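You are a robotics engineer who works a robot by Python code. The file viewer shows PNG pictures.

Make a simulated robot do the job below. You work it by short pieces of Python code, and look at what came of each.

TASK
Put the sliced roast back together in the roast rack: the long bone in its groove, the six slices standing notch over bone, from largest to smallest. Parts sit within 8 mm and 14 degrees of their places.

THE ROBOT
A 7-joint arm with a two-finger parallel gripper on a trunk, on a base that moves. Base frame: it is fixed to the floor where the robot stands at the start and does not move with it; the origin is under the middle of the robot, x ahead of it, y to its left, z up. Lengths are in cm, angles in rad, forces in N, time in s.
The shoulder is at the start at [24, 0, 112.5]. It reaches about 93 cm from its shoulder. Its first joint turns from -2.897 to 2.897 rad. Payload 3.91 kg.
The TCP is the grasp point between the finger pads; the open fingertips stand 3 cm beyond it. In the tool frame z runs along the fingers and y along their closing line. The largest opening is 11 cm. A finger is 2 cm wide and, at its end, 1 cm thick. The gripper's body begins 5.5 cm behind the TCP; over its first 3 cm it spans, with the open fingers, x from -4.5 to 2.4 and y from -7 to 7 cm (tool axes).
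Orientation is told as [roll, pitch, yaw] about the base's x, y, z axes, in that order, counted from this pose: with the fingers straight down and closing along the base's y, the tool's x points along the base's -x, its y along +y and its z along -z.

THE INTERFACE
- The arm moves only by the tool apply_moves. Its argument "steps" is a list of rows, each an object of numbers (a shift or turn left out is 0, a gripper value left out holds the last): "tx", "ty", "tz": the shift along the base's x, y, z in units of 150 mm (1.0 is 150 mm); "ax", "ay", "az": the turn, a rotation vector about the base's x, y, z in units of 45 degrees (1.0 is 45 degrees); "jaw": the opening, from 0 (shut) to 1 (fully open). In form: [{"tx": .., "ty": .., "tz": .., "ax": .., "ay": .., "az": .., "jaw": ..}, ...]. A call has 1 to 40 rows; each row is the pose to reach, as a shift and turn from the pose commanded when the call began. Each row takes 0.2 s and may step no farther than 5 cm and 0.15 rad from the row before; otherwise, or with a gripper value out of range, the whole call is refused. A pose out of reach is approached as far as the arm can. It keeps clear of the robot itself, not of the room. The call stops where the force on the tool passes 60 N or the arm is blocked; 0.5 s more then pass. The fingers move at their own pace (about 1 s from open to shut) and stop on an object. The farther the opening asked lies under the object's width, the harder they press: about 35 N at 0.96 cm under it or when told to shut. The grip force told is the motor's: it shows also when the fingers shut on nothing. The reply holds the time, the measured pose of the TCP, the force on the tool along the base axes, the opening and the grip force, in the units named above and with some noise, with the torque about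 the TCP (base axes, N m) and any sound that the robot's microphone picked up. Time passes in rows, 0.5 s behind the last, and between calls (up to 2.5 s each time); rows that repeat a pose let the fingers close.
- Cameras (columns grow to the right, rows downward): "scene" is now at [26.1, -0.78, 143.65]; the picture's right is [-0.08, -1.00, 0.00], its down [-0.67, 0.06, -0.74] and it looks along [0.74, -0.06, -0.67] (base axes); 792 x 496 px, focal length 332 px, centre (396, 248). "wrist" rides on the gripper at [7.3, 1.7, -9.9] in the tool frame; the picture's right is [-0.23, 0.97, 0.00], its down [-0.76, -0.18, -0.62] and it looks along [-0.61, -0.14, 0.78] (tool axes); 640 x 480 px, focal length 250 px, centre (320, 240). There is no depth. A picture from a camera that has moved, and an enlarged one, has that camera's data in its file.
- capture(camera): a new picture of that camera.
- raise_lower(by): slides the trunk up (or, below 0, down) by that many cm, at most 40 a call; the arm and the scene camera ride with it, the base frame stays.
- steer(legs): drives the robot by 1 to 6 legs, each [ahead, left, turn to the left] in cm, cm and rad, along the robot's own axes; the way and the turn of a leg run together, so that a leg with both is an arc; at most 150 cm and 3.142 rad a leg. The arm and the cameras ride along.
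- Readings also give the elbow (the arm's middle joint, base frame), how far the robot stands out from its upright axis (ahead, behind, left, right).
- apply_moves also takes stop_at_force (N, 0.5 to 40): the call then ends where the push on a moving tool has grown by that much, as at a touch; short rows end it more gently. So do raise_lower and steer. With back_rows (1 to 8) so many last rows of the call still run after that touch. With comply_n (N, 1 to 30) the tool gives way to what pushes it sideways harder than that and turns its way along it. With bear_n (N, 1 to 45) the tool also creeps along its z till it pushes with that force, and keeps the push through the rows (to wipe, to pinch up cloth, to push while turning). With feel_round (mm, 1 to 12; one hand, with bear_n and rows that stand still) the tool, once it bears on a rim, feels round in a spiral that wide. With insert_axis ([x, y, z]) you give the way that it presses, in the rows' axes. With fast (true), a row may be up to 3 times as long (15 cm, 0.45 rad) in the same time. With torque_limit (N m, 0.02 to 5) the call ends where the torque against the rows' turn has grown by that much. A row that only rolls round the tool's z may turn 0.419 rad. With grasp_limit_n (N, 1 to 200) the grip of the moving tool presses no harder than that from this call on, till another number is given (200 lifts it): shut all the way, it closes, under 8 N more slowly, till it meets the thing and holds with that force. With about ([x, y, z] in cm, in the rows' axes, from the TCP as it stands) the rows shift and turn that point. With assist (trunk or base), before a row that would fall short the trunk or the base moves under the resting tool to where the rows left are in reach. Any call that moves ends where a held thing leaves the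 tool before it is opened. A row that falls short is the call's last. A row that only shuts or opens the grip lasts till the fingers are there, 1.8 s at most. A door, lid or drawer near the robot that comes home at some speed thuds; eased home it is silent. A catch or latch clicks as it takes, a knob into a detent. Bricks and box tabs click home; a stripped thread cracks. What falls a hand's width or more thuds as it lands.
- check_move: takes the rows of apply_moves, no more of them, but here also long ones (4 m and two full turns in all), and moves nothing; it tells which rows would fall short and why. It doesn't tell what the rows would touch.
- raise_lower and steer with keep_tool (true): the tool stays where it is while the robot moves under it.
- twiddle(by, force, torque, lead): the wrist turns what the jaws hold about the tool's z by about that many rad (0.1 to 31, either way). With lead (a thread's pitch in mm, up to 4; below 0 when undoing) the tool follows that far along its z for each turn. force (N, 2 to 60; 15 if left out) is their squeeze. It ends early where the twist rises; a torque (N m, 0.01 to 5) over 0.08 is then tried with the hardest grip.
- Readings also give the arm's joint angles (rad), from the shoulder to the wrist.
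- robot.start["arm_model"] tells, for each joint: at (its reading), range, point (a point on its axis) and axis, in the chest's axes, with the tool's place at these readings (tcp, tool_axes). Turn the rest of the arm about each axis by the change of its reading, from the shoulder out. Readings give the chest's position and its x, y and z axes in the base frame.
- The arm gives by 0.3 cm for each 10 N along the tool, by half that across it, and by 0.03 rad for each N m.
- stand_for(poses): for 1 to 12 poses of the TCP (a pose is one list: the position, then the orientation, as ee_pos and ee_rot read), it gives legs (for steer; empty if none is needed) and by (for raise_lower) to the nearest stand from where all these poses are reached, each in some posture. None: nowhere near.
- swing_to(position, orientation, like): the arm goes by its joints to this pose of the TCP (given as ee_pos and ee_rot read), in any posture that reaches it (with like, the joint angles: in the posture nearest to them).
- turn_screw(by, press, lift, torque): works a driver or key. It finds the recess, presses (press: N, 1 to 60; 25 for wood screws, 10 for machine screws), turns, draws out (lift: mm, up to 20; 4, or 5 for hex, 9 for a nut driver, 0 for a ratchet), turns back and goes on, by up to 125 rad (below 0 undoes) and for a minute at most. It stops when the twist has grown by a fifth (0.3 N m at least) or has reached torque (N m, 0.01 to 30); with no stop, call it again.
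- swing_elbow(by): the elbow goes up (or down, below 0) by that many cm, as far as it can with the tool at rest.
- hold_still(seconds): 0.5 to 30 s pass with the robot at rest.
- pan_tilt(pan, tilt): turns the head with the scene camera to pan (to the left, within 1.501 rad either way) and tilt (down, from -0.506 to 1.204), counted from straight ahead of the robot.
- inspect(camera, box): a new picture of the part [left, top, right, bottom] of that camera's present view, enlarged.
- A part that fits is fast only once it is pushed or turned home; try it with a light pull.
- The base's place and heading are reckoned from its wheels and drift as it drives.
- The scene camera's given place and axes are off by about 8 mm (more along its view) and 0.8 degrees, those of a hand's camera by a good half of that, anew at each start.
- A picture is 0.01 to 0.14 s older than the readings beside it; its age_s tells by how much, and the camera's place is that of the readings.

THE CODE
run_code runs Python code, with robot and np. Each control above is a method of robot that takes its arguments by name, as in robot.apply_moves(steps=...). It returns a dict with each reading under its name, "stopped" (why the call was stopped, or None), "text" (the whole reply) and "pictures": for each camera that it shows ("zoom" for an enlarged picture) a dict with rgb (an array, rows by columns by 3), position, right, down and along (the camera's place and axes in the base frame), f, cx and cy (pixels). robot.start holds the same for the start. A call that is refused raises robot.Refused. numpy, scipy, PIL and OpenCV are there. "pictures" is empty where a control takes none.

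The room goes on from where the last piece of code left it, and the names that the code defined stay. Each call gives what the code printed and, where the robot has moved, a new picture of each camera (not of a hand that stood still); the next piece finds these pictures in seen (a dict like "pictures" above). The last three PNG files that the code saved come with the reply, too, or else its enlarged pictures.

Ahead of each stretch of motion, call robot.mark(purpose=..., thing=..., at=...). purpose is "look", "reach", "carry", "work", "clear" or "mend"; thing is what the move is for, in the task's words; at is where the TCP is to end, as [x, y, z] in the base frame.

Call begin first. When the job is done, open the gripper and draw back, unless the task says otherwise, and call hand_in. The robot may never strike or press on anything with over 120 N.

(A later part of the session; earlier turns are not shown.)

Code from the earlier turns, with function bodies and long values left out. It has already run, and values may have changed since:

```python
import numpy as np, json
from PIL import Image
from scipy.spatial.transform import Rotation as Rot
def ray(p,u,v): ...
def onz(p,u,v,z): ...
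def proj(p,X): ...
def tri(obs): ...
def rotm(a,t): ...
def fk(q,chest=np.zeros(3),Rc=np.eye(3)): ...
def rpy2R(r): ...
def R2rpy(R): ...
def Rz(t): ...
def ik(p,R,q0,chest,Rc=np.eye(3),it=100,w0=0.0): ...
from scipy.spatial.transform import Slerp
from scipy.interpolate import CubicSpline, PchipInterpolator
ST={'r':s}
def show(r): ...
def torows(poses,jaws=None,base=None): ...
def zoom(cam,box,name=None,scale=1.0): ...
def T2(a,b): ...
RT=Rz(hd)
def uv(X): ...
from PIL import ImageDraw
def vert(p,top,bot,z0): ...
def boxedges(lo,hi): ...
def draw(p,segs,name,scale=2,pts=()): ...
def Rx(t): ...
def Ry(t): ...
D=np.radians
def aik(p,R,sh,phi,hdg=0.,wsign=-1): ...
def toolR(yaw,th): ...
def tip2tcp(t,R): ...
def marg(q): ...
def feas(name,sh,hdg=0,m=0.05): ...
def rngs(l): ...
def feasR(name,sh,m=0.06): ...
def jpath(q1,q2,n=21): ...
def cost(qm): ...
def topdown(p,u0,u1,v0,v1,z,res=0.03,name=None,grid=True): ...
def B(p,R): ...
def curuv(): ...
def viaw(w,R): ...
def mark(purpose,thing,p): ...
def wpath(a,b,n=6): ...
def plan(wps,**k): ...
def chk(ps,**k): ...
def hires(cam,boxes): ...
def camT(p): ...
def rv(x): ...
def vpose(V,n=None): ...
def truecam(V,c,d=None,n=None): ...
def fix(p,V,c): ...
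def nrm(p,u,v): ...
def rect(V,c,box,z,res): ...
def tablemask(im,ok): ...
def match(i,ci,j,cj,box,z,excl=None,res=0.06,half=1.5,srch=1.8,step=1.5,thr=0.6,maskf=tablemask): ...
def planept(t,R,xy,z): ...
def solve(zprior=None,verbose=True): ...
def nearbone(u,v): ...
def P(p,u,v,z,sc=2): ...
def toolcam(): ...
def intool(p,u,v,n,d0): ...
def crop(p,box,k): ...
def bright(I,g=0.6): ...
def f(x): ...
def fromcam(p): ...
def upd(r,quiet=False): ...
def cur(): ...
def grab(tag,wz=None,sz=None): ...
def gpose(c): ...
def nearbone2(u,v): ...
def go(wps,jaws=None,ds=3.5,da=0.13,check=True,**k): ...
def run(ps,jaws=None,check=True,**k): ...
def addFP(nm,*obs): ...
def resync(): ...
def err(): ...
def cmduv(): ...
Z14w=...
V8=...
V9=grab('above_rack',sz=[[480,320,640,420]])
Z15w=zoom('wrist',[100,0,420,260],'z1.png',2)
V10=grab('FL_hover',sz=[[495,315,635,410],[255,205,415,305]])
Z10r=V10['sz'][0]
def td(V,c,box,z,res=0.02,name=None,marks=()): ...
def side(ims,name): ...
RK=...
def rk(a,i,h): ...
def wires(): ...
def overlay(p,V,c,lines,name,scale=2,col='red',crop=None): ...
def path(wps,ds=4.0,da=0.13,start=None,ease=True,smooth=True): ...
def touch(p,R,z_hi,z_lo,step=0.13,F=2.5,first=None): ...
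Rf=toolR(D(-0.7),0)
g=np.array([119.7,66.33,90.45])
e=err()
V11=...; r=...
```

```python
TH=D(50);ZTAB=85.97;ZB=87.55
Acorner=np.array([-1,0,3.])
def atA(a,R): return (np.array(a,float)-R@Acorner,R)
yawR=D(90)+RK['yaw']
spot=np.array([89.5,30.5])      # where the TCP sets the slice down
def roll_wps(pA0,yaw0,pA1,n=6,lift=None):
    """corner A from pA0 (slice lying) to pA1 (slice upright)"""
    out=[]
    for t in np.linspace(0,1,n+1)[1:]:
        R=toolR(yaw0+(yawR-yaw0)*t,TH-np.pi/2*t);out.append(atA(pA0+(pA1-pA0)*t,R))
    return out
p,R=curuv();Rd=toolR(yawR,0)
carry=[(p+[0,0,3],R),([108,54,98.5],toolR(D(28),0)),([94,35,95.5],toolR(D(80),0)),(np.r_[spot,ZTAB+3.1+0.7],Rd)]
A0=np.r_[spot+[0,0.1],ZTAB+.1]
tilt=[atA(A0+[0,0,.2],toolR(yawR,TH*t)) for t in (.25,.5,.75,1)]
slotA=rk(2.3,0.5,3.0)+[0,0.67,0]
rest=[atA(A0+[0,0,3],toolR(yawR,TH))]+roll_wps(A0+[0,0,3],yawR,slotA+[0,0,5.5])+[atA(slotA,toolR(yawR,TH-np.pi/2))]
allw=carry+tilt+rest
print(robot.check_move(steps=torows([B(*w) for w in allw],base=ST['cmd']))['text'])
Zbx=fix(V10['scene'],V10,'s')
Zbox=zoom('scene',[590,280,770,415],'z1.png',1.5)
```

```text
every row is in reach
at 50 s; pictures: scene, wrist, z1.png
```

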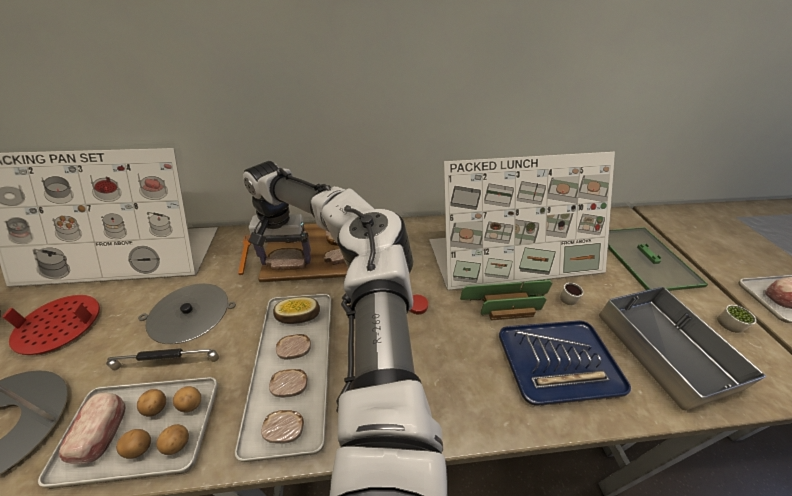

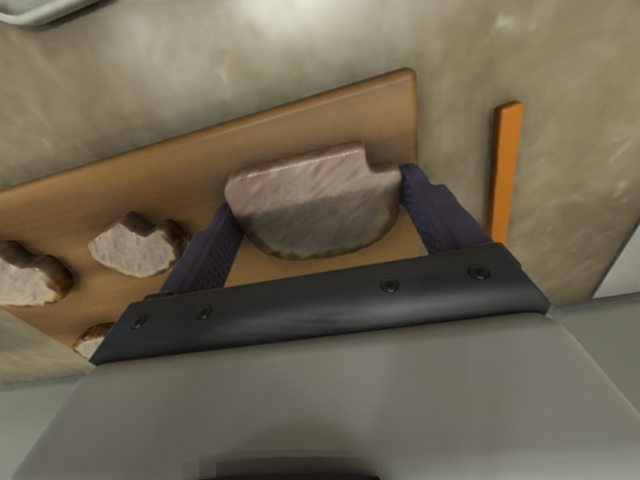

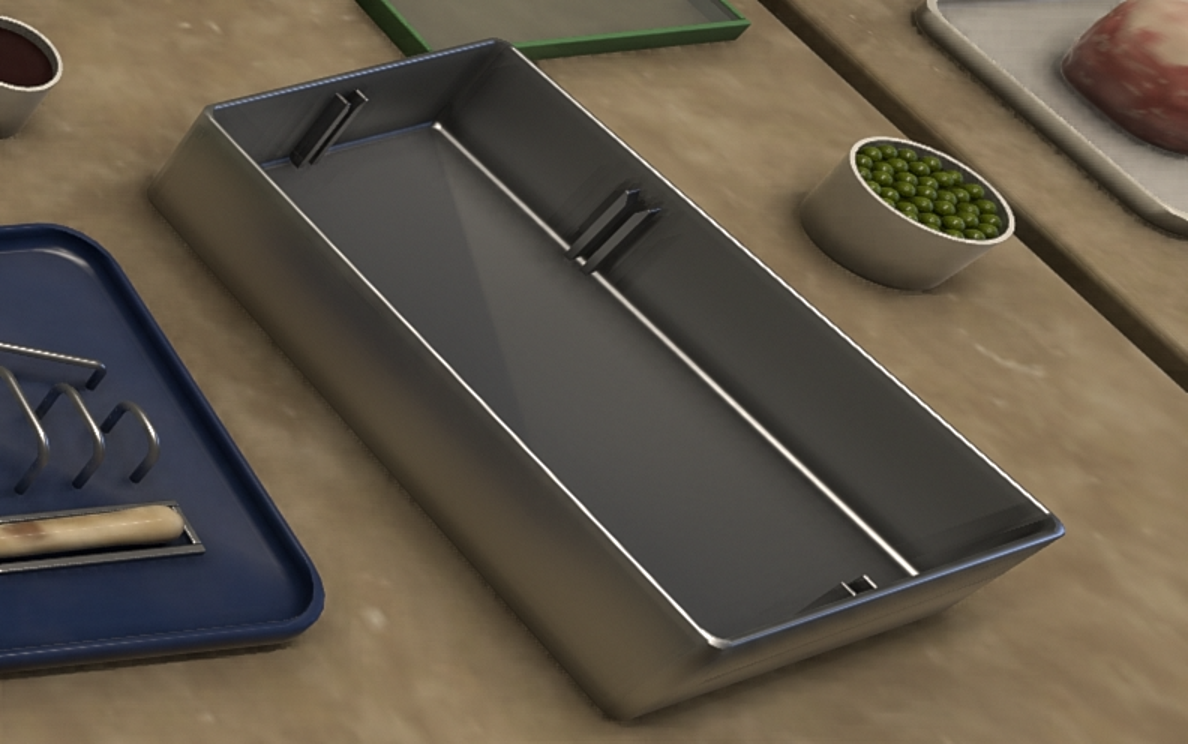

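```python
q=fix(Zbox,V11,'s')
print('box',vert(q,(716/1.5,646/1.5),(618/1.5,720/1.5),ZTAB),vert(q,(207/1.5,110/1.5),(148/1.5,190/1.5),ZTAB))
gap=curuv()[0][2]-3-ZB;zdown=ZTAB+3+gap;print(zdown)
carry[-1]=(np.r_[spot,zdown+0.6],Rd)
carry.insert(3,(np.r_[spot+[0.2,0.2],zdown+3],Rd))
mark('carry','largest slice',np.r_[spot,zdown])
r=go(carry,ds=4.2,da=0.13)
V12=grab('FL_spot',wz=[[170,80,470,305],[160,0,480,240]])
Image.fromarray(V12['wz'][0]['rgb']).resize((1280,960),Image.BICUBIC).save('z1.png')
```

```text
box (array([ 77.571, -10.483,  85.97 ]), array([ 77.677, -10.444,  91.224])) (array([99.288, -6.567, 85.97 ]), array([99.228, -6.615, 91.233]))
89.01791621434522
stop: None | t 53.8 uv [89.46  30.704 89.88 ] rpy [-0.1 -0.1 91.1] F [0.4, -0.4, -1.9] open 9.73 grip 18.3 q [1.506, 1.648, -1.791, 2.236, 1.496, -1.347, -0.866] elbow [ 61.  10. 119.] chest z 116.51
   rows 18 err [-0.04   0.204  0.262] [ 0.13 -0.12 -0.08]
view 12 FL_spot
at 54 s; pictures: scene, wrist, z1.png
```

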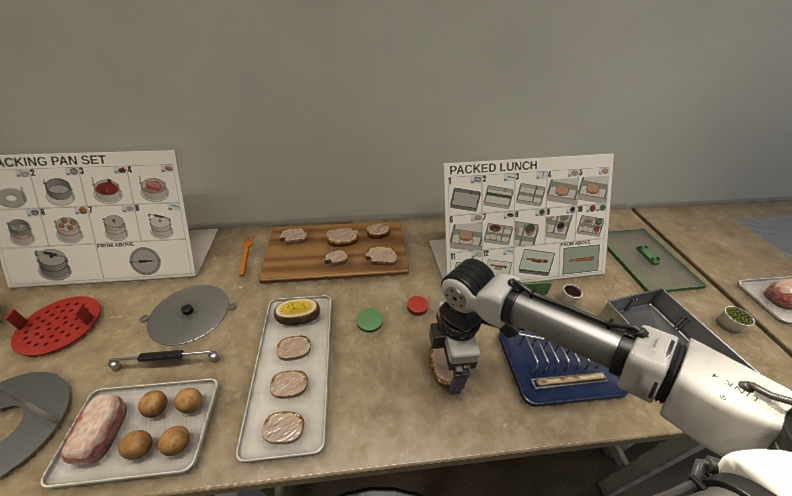

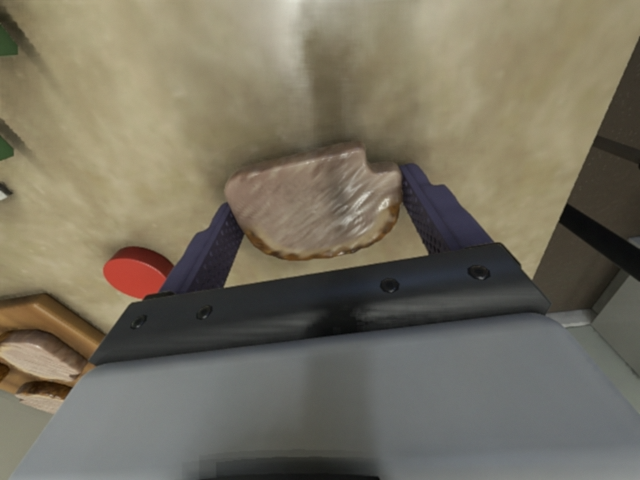

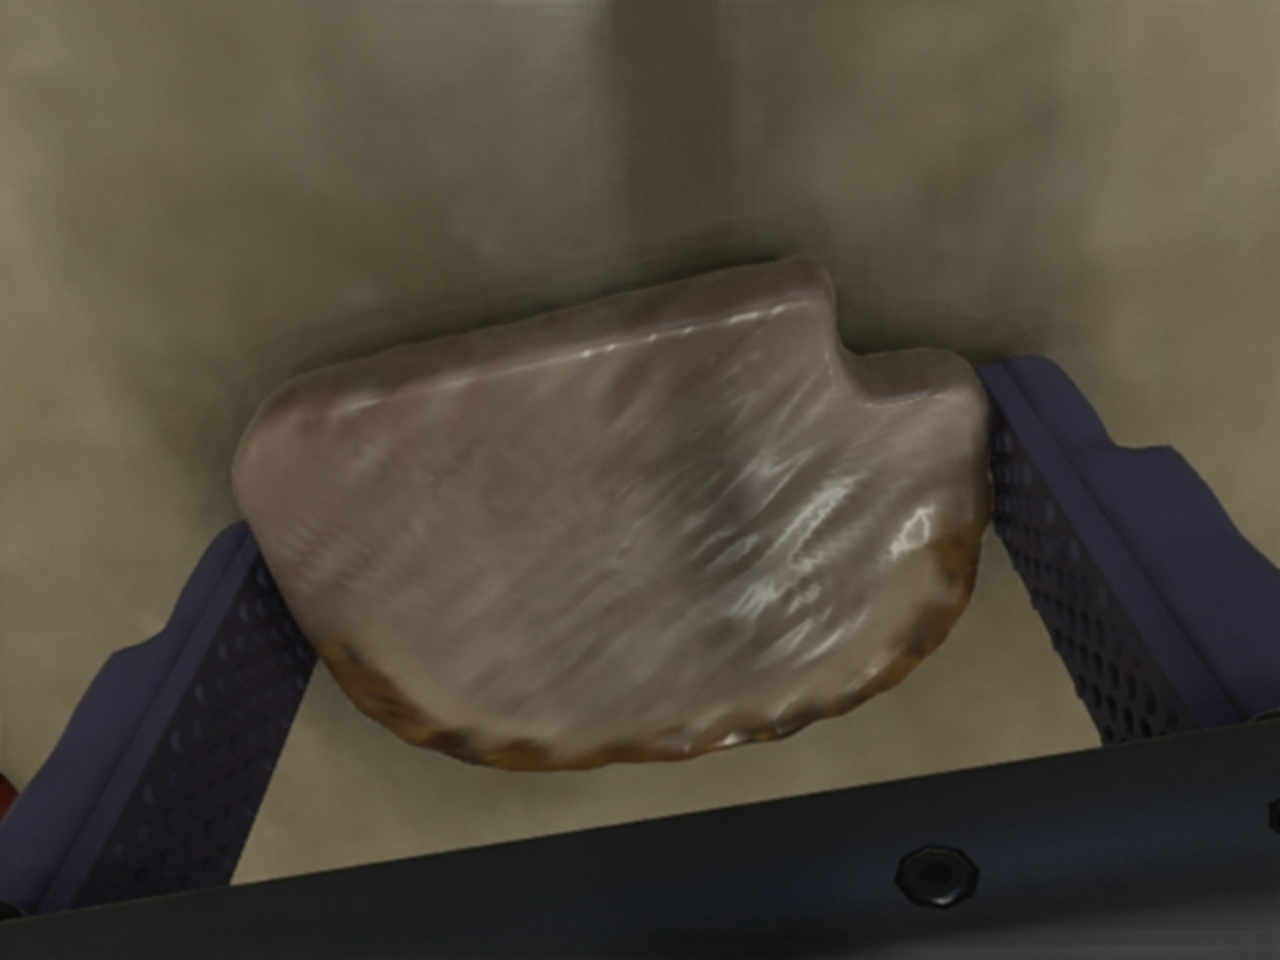

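```python
pc,Rc_=cmduv()
r=touch(pc,Rd,pc[2]-0.2,zdown-0.6)
assert r['stopped'] and abs(curuv()[0][2]-zdown)<0.3
p,R=curuv();flat=p+R@np.array([2.9,0,0]);print('flat edge middle',flat)
hA=3.1
A0=np.r_[flat[:2]+hA*np.array([np.cos(yawR),np.sin(yawR)]),ZTAB+.45]
def tilt_rows(A_from,A_to,th0,th1,yaw,n=9):
    out=[]
    for t in np.linspace(0,1,n+2)[1:]:
        s_=t*t*(3-2*t)*.5+t*.5
        a=A_from+(A_to-A_from)*s_;a[2]=A_from[2]+(A_to[2]-A_from[2])*min(1,t*4)
        out.append(B(*atA(a,toolR(yaw,th0+(th1-th0)*s_))))
    return out
mark('reach','largest slice',atA(A0,toolR(yawR,TH))[0])
ps=[ST['cmd']]*2+tilt_rows(p+R@Acorner,A0,0,TH,yawR)
r=run(ps,jaws=1.0)
p,R=curuv();print('A',p+R@Acorner,'want',A0)
V13=grab('FL_tilt',wz=[[170,60,470,285],[160,0,480,240]],sz=[[370,320,510,410]])
Image.fromarray(V13['wz'][0]['rgb']).resize((1280,960),Image.BICUBIC).save('z1.png')
td(V13,'w',(83,96,25,37),ZTAB+1.5,0.016,'z2.png');
```

```text
stop: stopped in row 8: the force on the tool changed by as much as was asked; the commanded pose now lies on the row's line, as far along as the tool got | t 55.8 uv [89.471 30.725 88.954] rpy [-0.1 -0.  91. ] F [0.5, 0.3, 0.1] open 9.73 grip 18.7 q [1.497, 1.635, -1.808, 2.227, 1.477, -1.34, -0.864] elbow [ 61.  10. 118.] chest z 116.51
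flat edge middle [89.523 27.825 88.953]
stop: None | t 59.3 uv [89.377 32.531 89.16 ] rpy [ 0.1 49.9 91.5] F [0.0, 0.4, 0.3] open 10.99 grip 0.0 q [0.888, 1.808, -2.145, 2.276, 1.192, -1.838, -0.197] elbow [ 80.  20. 123.] chest z 116.42
   rows 12 err [-0.05  -0.049  0.046] [0.14 0.07 0.32]
A [89.416 30.883 86.462] want [89.461 30.925 86.42 ]
view 13 FL_tilt
at 59 s; pictures: scene, wrist, z1.png, z2.png
```

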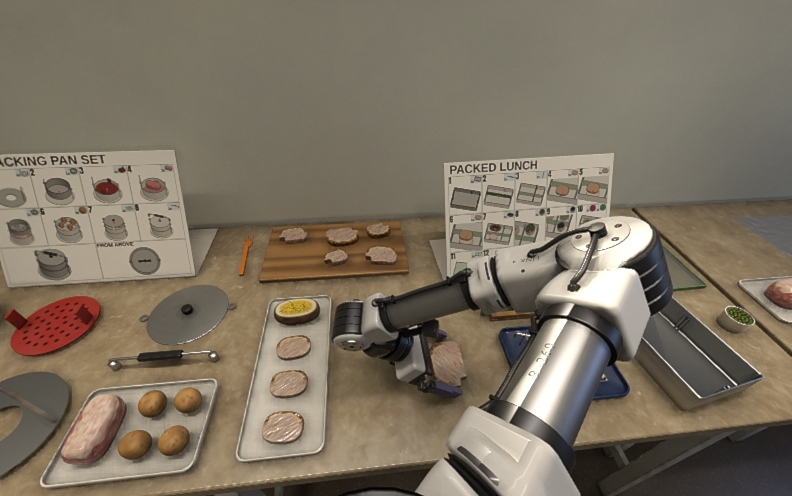

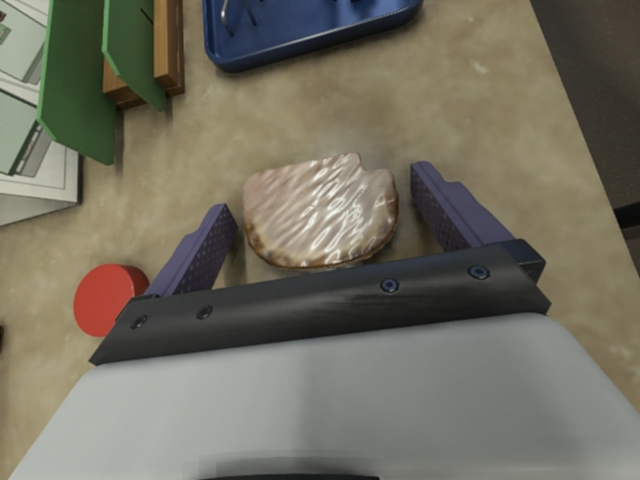

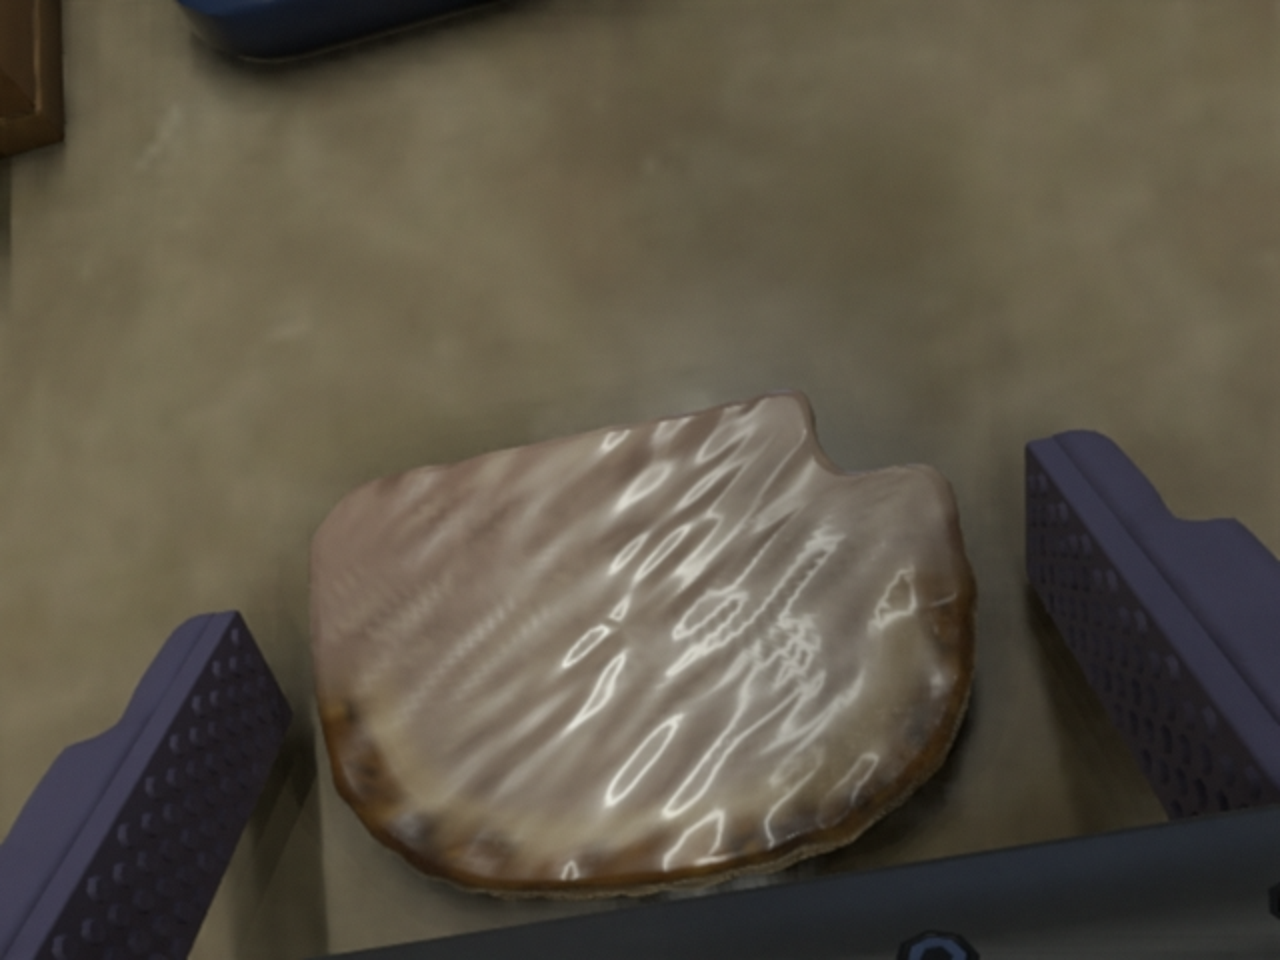

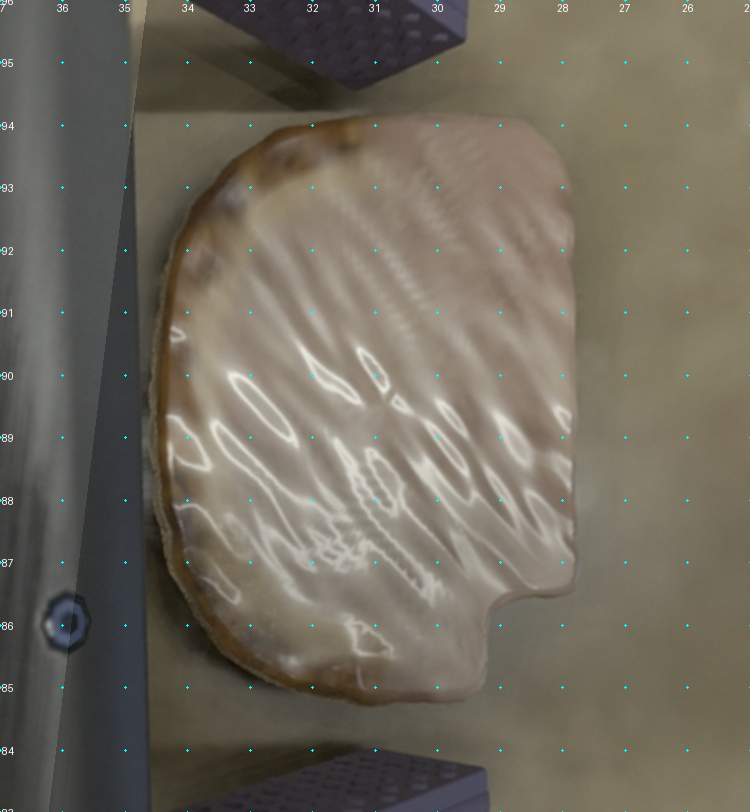

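```python
pc,Rc_=cmduv();pc=pc+[0.05,0.0,0]
r=touch(pc,Rc_,pc[2]-0.15,pc[2]-1.0)
p,R=curuv();print('A',p+R@Acorner)
assert r['stopped']
r=upd(robot.apply_moves(steps=[dict(jaw=0.0)],grasp_limit_n=25));resync()
p,R=curuv();print('A',p+R@Acorner)
V14=grab('FL_grip2',wz=[[170,60,470,285],[160,0,480,240]],sz=[[400,335,490,400]])
Image.fromarray(V14['wz'][0]['rgb']).resize((1280,960),Image.BICUBIC).save('z1.png')
td(V14,'w',(83,96,25,37),ZTAB+1.45,0.016,'z2.png');
bright(Image.fromarray(V14['sz'][0]['rgb'])).resize((1188,744),Image.BICUBIC).save('z3.png')
```

```text
stop: stopped in row 6: the force on the tool changed by as much as was asked; the commanded pose now lies on the row's line, as far along as the tool got | t 60.9 uv [89.548 32.495 88.636] rpy [ 0.  49.9 91.6] F [0.3, -0.8, -0.6] open 10.99 grip 0.1 q [0.885, 1.796, -2.155, 2.265, 1.18, -1.834, -0.195] elbow [ 80.  20. 123.] chest z 116.42
A [89.591 30.843 85.939]
stop: None | t 62.8 uv [89.591 32.549 88.705] rpy [ 0.1 50.  91.6] F [0.3, -0.3, -0.3] open 9.68 grip 18.8 q [0.883, 1.794, -2.155, 2.265, 1.182, -1.836, -0.195] elbow [ 80.  20. 123.] chest z 116.42
A [89.63  30.896 86.009]
view 14 FL_grip2
at 63 s; pictures: scene, wrist, z1.png, z2.png, z3.png
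```

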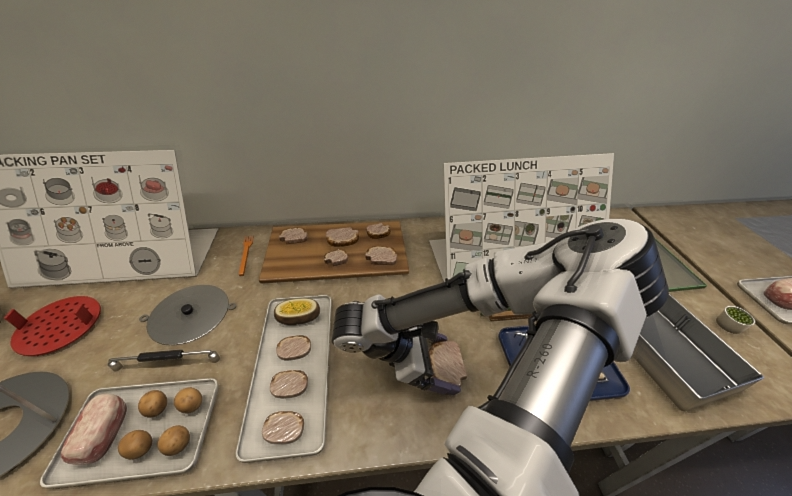

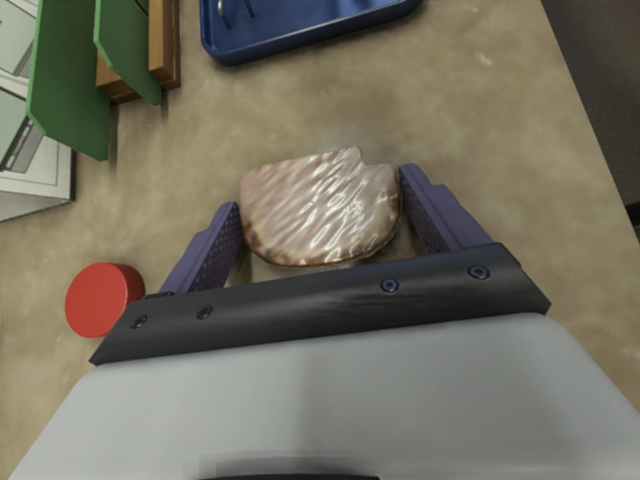

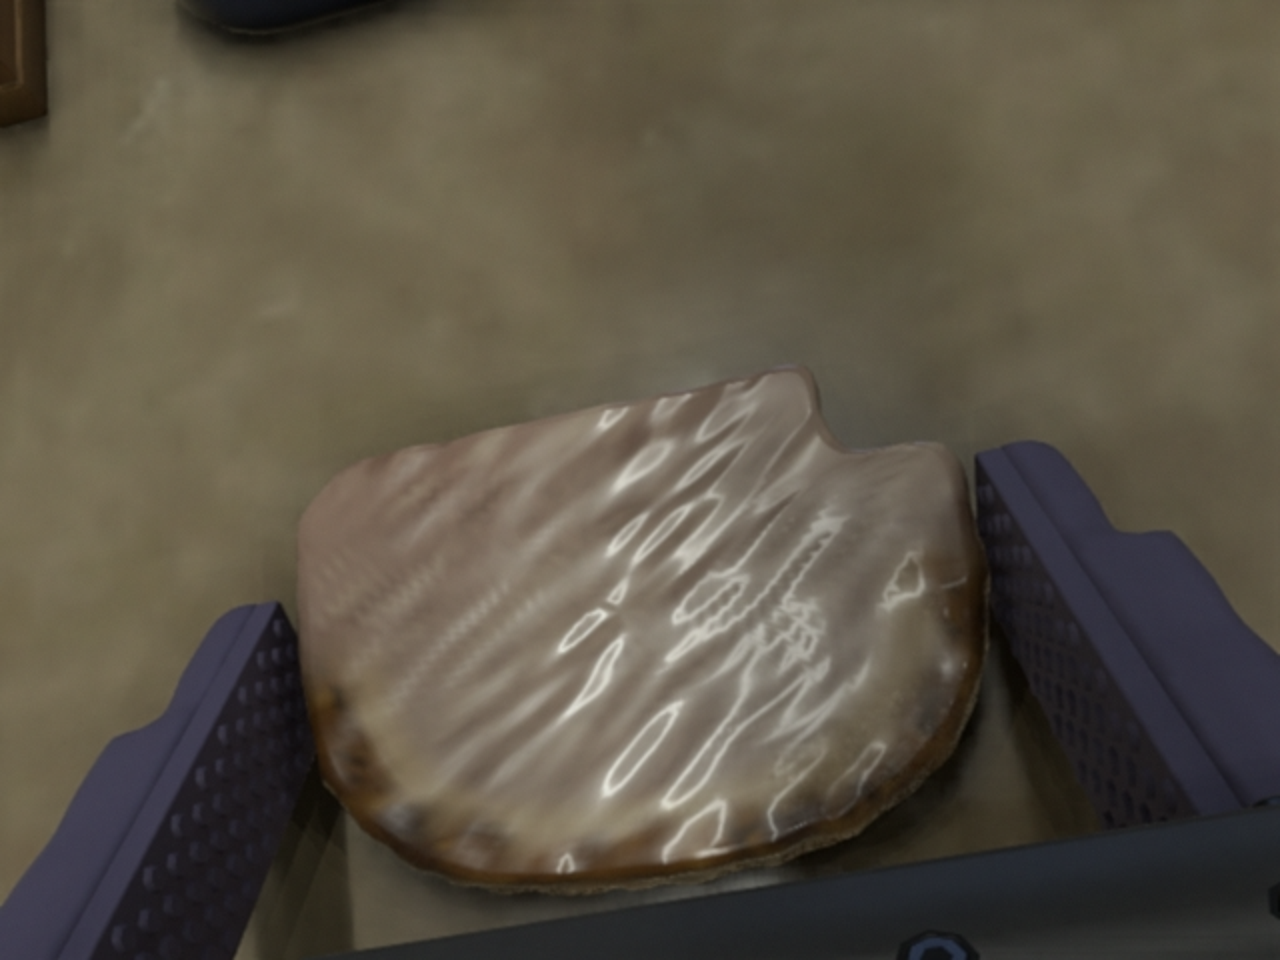

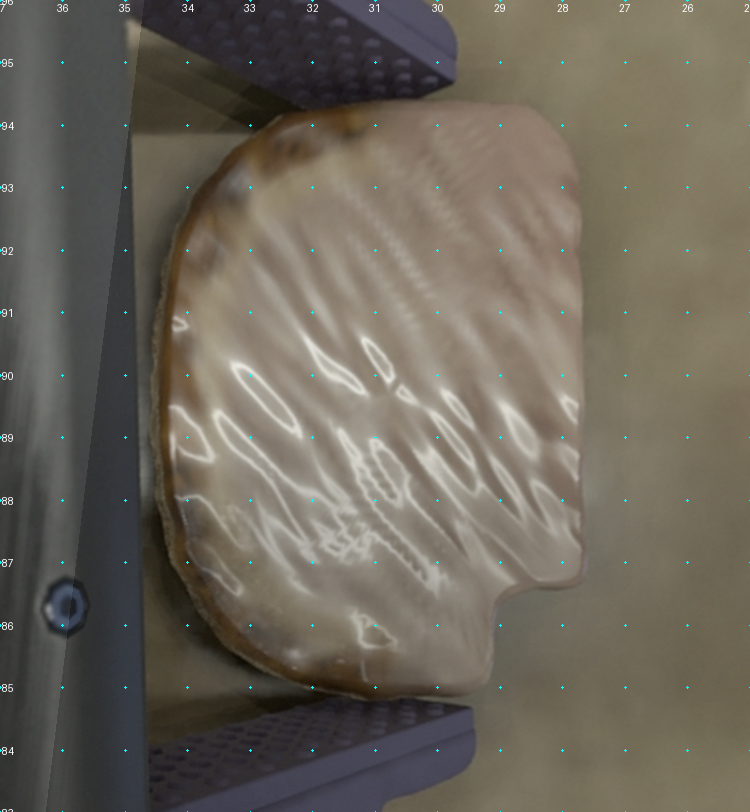

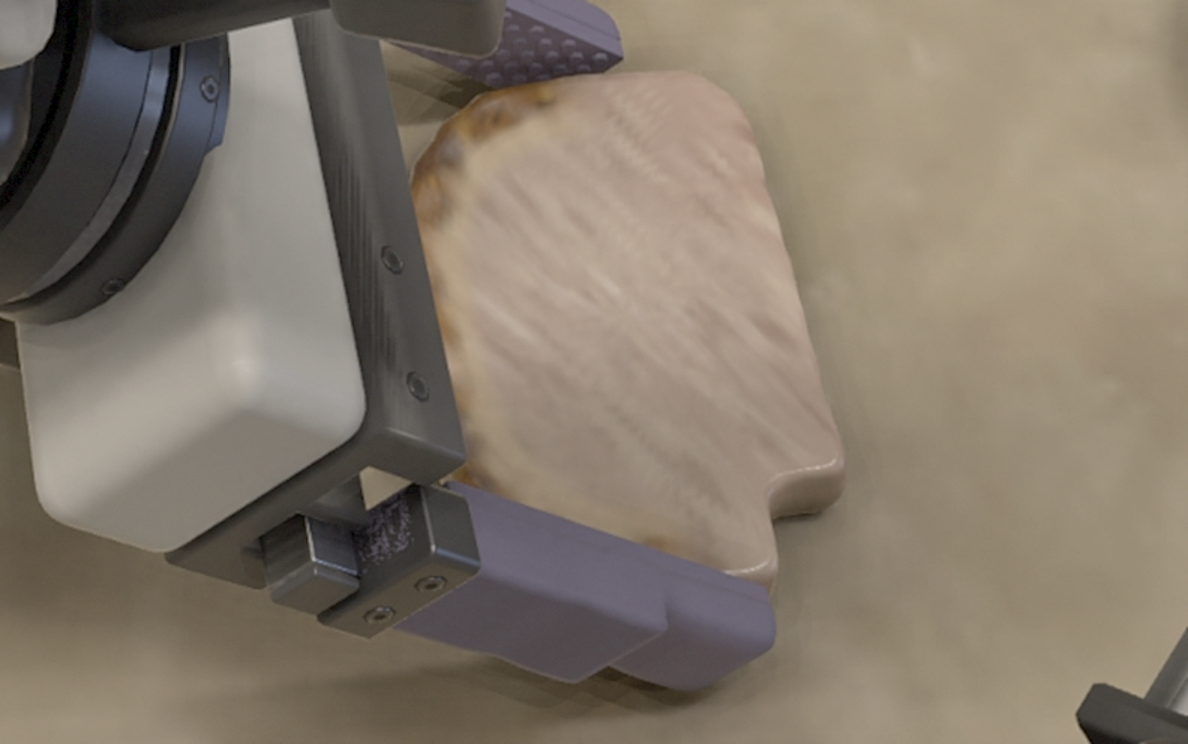

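```python
THK=1.46
def set_inhand(O_uv,ang,zsurf):
    """slice frame (x along flat edge from the notch, y up the slice, z out of its top face) in the tool frame"""
    p,R=curuv();Rs=Rz(ang);O=np.r_[O_uv,zsurf+THK/2]
    ST['ih']=(R.T@(O-p),R.T@Rs)
def slice_pose():
    p,R=curuv();o,Rs=ST['ih'];return p+R@o,R@Rs
def tool_for(O,Rs):
    o,Rt=ST['ih'];R=Rs@Rt.T;return np.array(O)-R@o,R
def Rup(): return Rz(RK['yaw'])@Rx(D(90))
ANOM=-0.72
def slot_pose(i,h,a=None): return tool_for(rk(ANOM if a is None else a,i+0.5,h),Rup())
def report(i):
    O,Rs=slice_pose();d=Rz(-RK['yaw'])@(O-rk(ANOM,i+0.5,0));ang=np.degrees(Rot.from_matrix(Rz(-RK['yaw'])@Rs@Rx(D(90)).T).as_rotvec())
    print('slice off its place (a,v,h)',d,'angles',ang.round(2));return d,ang
set_inhand([86.62,27.68],D(0.5),ZTAB)
def roll_path(i,hov_h,lift=2.5,top=None):
    p,R=cmduv();A0=p+R@Acorner
    p1,R1=slot_pose(i,hov_h);A1=p1+R1@Acorner
    sl=Slerp([0,1],Rot.from_matrix([R,R1]));w=[atA(A0+[0,0,lift],R)]
    zt_=A1[2]+1.2 if top is None else top
    for t,f,z in [(.25,.15,.5),(.5,.4,.9),(.75,.72,1.),(.95,.96,1.)]:
        a=A0+(A1-A0)*f;a[2]=A0[2]+lift+(zt_-A0[2]-lift)*z;w.append(atA(a,sl(t).as_matrix()))
    return w+[(p1,R1)]
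w=roll_path(0,5.0)
ps=path([B(*x) for x in w],ds=3.5,da=0.11,start=ST['cmd'])
def slice_clear(ps,wd=7.8,ht=6.7):
    o,Rt=ST['ih'];C=np.array([[x,y,z] for x in (-1.8,wd) for y in (0,ht) for z in (-.75,.75)])
    for p,R in ps:
        X=(RT.T@(p[:,None]+R@(o[:,None]+Rt@C.T))).T;print(X.min(0).round(1),X.max(0).round(1))
slice_clear(ps)
```

```text
[84.8 27.7 87. ] [94.4 34.4 88.5]
[84.8 27.7 88.8] [94.4 34.5 90.5]
[84.7 27.2 89.7] [94.4 34.1 92.1]
[84.7 26.2 90.3] [94.4 33.2 93.4]
[84.7 25.2 90.7] [94.3 32.1 94.5]
[84.6 24.2 91.3] [94.3 31.  95.7]
[84.6 23.2 92. ] [94.2 29.7 96.9]
[84.5 22.  92.6] [94.2 28.3 98. ]
[84.4 20.9 92.8] [94.1 26.8 98.6]
[84.4 19.6 92.8] [94.  25.1 99. ]
[84.3 18.3 92.8] [94.  23.3 99.3]
[84.2 17.  92.8] [93.9 21.5 99.5]
[84.2 15.8 92.9] [93.8 19.7 99.7]
[84.1 14.6 92.9] [93.7 17.8 99.8]
[84.  13.5 92.8] [93.7 16.1 99.6]
[84.  13.  92.5] [93.6 15.  99.3]
[84.  12.7 91.8] [93.6 14.5 98.5]
[84.  12.7 91.5] [93.6 14.3 98.2]
at 63 s; pictures: none, as the robot has not moved
```

```python
mark('carry','largest slice',w[-1][0])
r=run(ps)
report(0)
V15=grab('FL_over',wz=[[170,60,470,285],[160,0,480,240]],sz=[[490,300,630,395]])
def outline(V,c,p,shape):
    O,Rs=slice_pose();L=[]
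    for t in (-THK/2,THK/2): L.append([O+Rs@np.array([x,y,t]) for x,y in shape+shape[:1]])
    return L
SH_FL=[(0,0),(6.7,0),(7.7,.8),(7.75,3.4),(7.5,4.7),(6.3,6),(3,6.65),(0,6.1),(-1.4,4.7),(-1.77,3.3),(-1.7,1.6),(-.3,1.4),(0,.7)]
overlay(V15['sz'][0],V15,'s',wires()+outline(V15,'s',None,SH_FL),'z1.png')
overlay(V15['wz'][0],V15,'w',wires()+outline(V15,'w',None,SH_FL),'z2.png');
```

```text
stop: None | t 66.7 uv [88.781 11.333 96.218] rpy [ -1.  -40.   91.8] F [-0.2, 0.3, -1.6] open 9.67 grip 21.1 q [1.679, 1.456, -1.573, 1.456, 2.142, -1.709, -1.782] elbow [ 55.  10. 113.] chest z 117.05
   rows 18 err [-0.064 -0.163 -0.095] [ 0.    0.18 -0.13]
slice off its place (a,v,h) [-0.078 -0.154  4.915] angles [ 0.01  0.18 -0.13]
view 15 FL_over
at 67 s; pictures: scene, wrist, z1.png, z2.png
```

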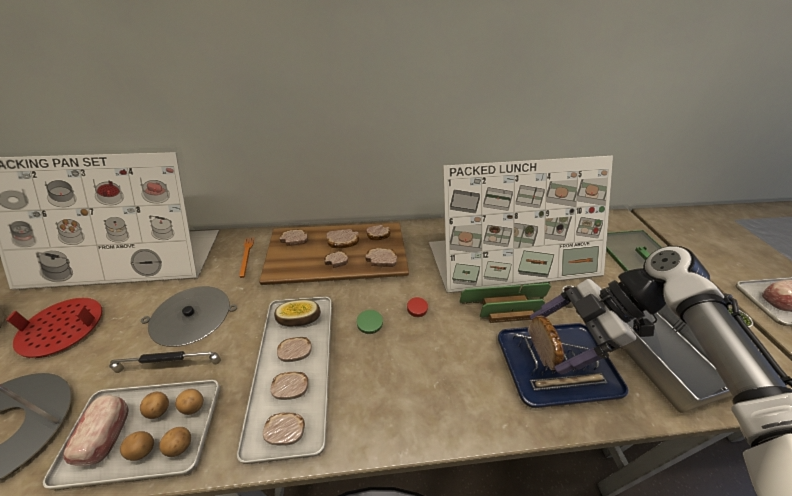

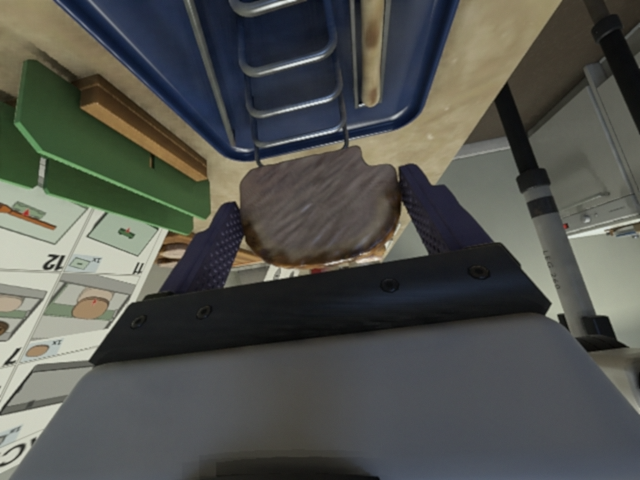

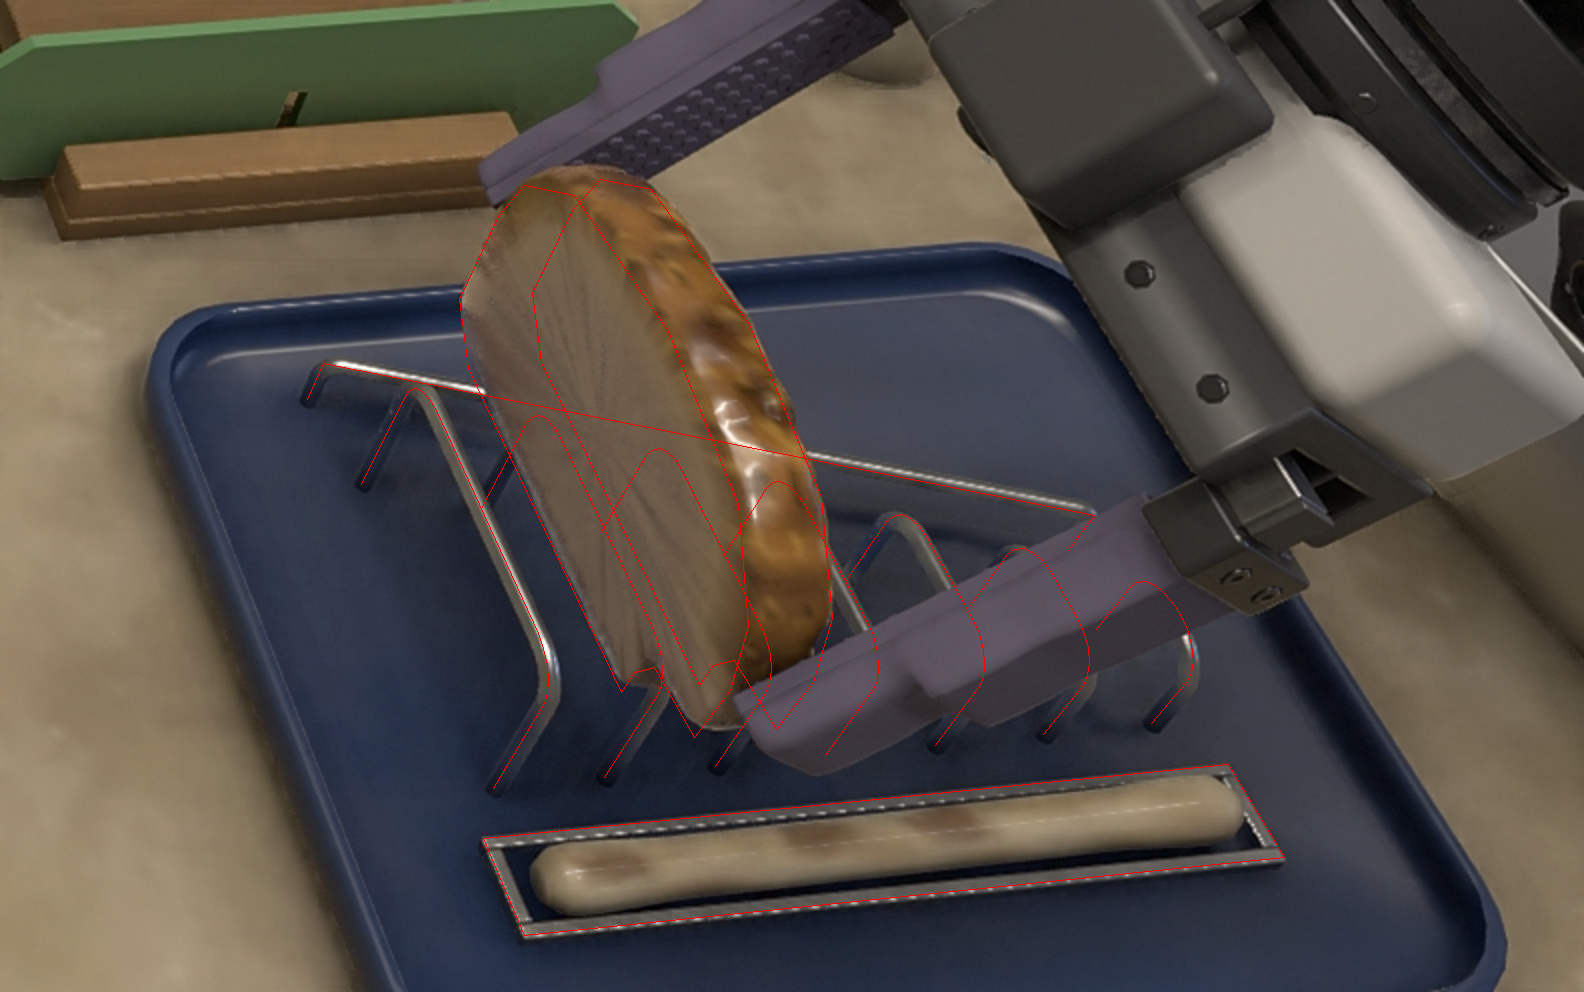

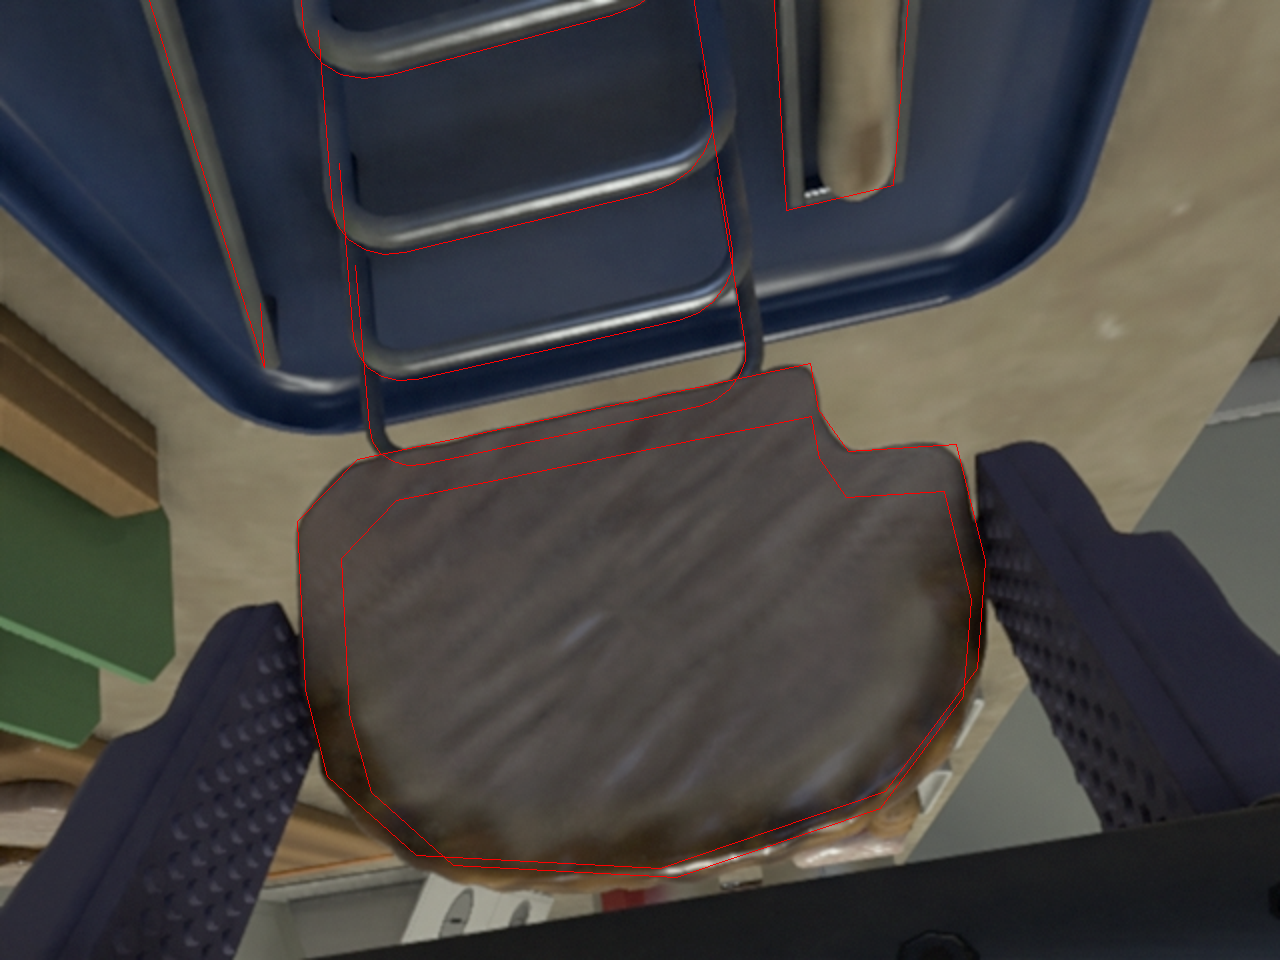

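```python
def lower(i,dv=0.,da=0.,F=2.5,hs=None):
    """guarded descent into slot i; da, dv: what the pictures show the slice to be off beyond the readings"""
    d,ang=report(i);p,R=cmduv()
    corr=Rz(RK['yaw'])@np.array([-d[0]-da,-d[1]-dv,0])
    dR=rv(-Rz(RK['yaw'])@D(ang)) if np.abs(ang).max()>0.3 else np.eye(3)
    O,_=slice_pose();pt,_=curuv();piv=(O-pt)+Rz(RK['yaw'])@np.array([2,0,0]);corr+=piv-dR@piv
    h0=d[2]
    hs=hs or [h0-0.1,h0-0.3]+list(np.arange(h0-0.65,0.75,-0.45))+list(np.arange(0.6,-0.6,-0.15))
    ps=[B(p+corr+[0,0,h-h0],dR@R) for h in hs]
    r=run(ps,stop_at_force=F);report(i);return r
mark('carry','largest slice',slot_pose(0,0)[0])
r=lower(0,dv=0.02,da=0.12)
V16=grab('FL_in',wz=[[150,60,490,315],[160,0,480,240]],sz=[[490,310,630,405]])
overlay(V16['sz'][0],V16,'s',wires()+outline(V16,'s',None,SH_FL),'z1.png')
overlay(V16['wz'][0],V16,'w',wires()+outline(V16,'w',None,SH_FL),'z2.png');
```

```text
slice off its place (a,v,h) [-0.078 -0.154  4.915] angles [ 0.01  0.18 -0.13]
stop: stopped in row 18: the force on the tool changed by as much as was asked; the commanded pose now lies on the row's line, as far along as the tool got | t 70.9 uv [88.73  11.715 91.488] rpy [ -0.9 -40.   91.8] F [0.4, -0.4, -0.9] open 9.67 grip 20.6 q [1.677, 1.391, -1.618, 1.438, 2.075, -1.669, -1.82] elbow [ 55.  10. 111.] chest z 117.02
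slice off its place (a,v,h) [-0.134  0.215  0.187] angles [-0.08  0.27  0.01]
view 16 FL_in
at 71 s; pictures: scene, wrist, z1.png, z2.png
```

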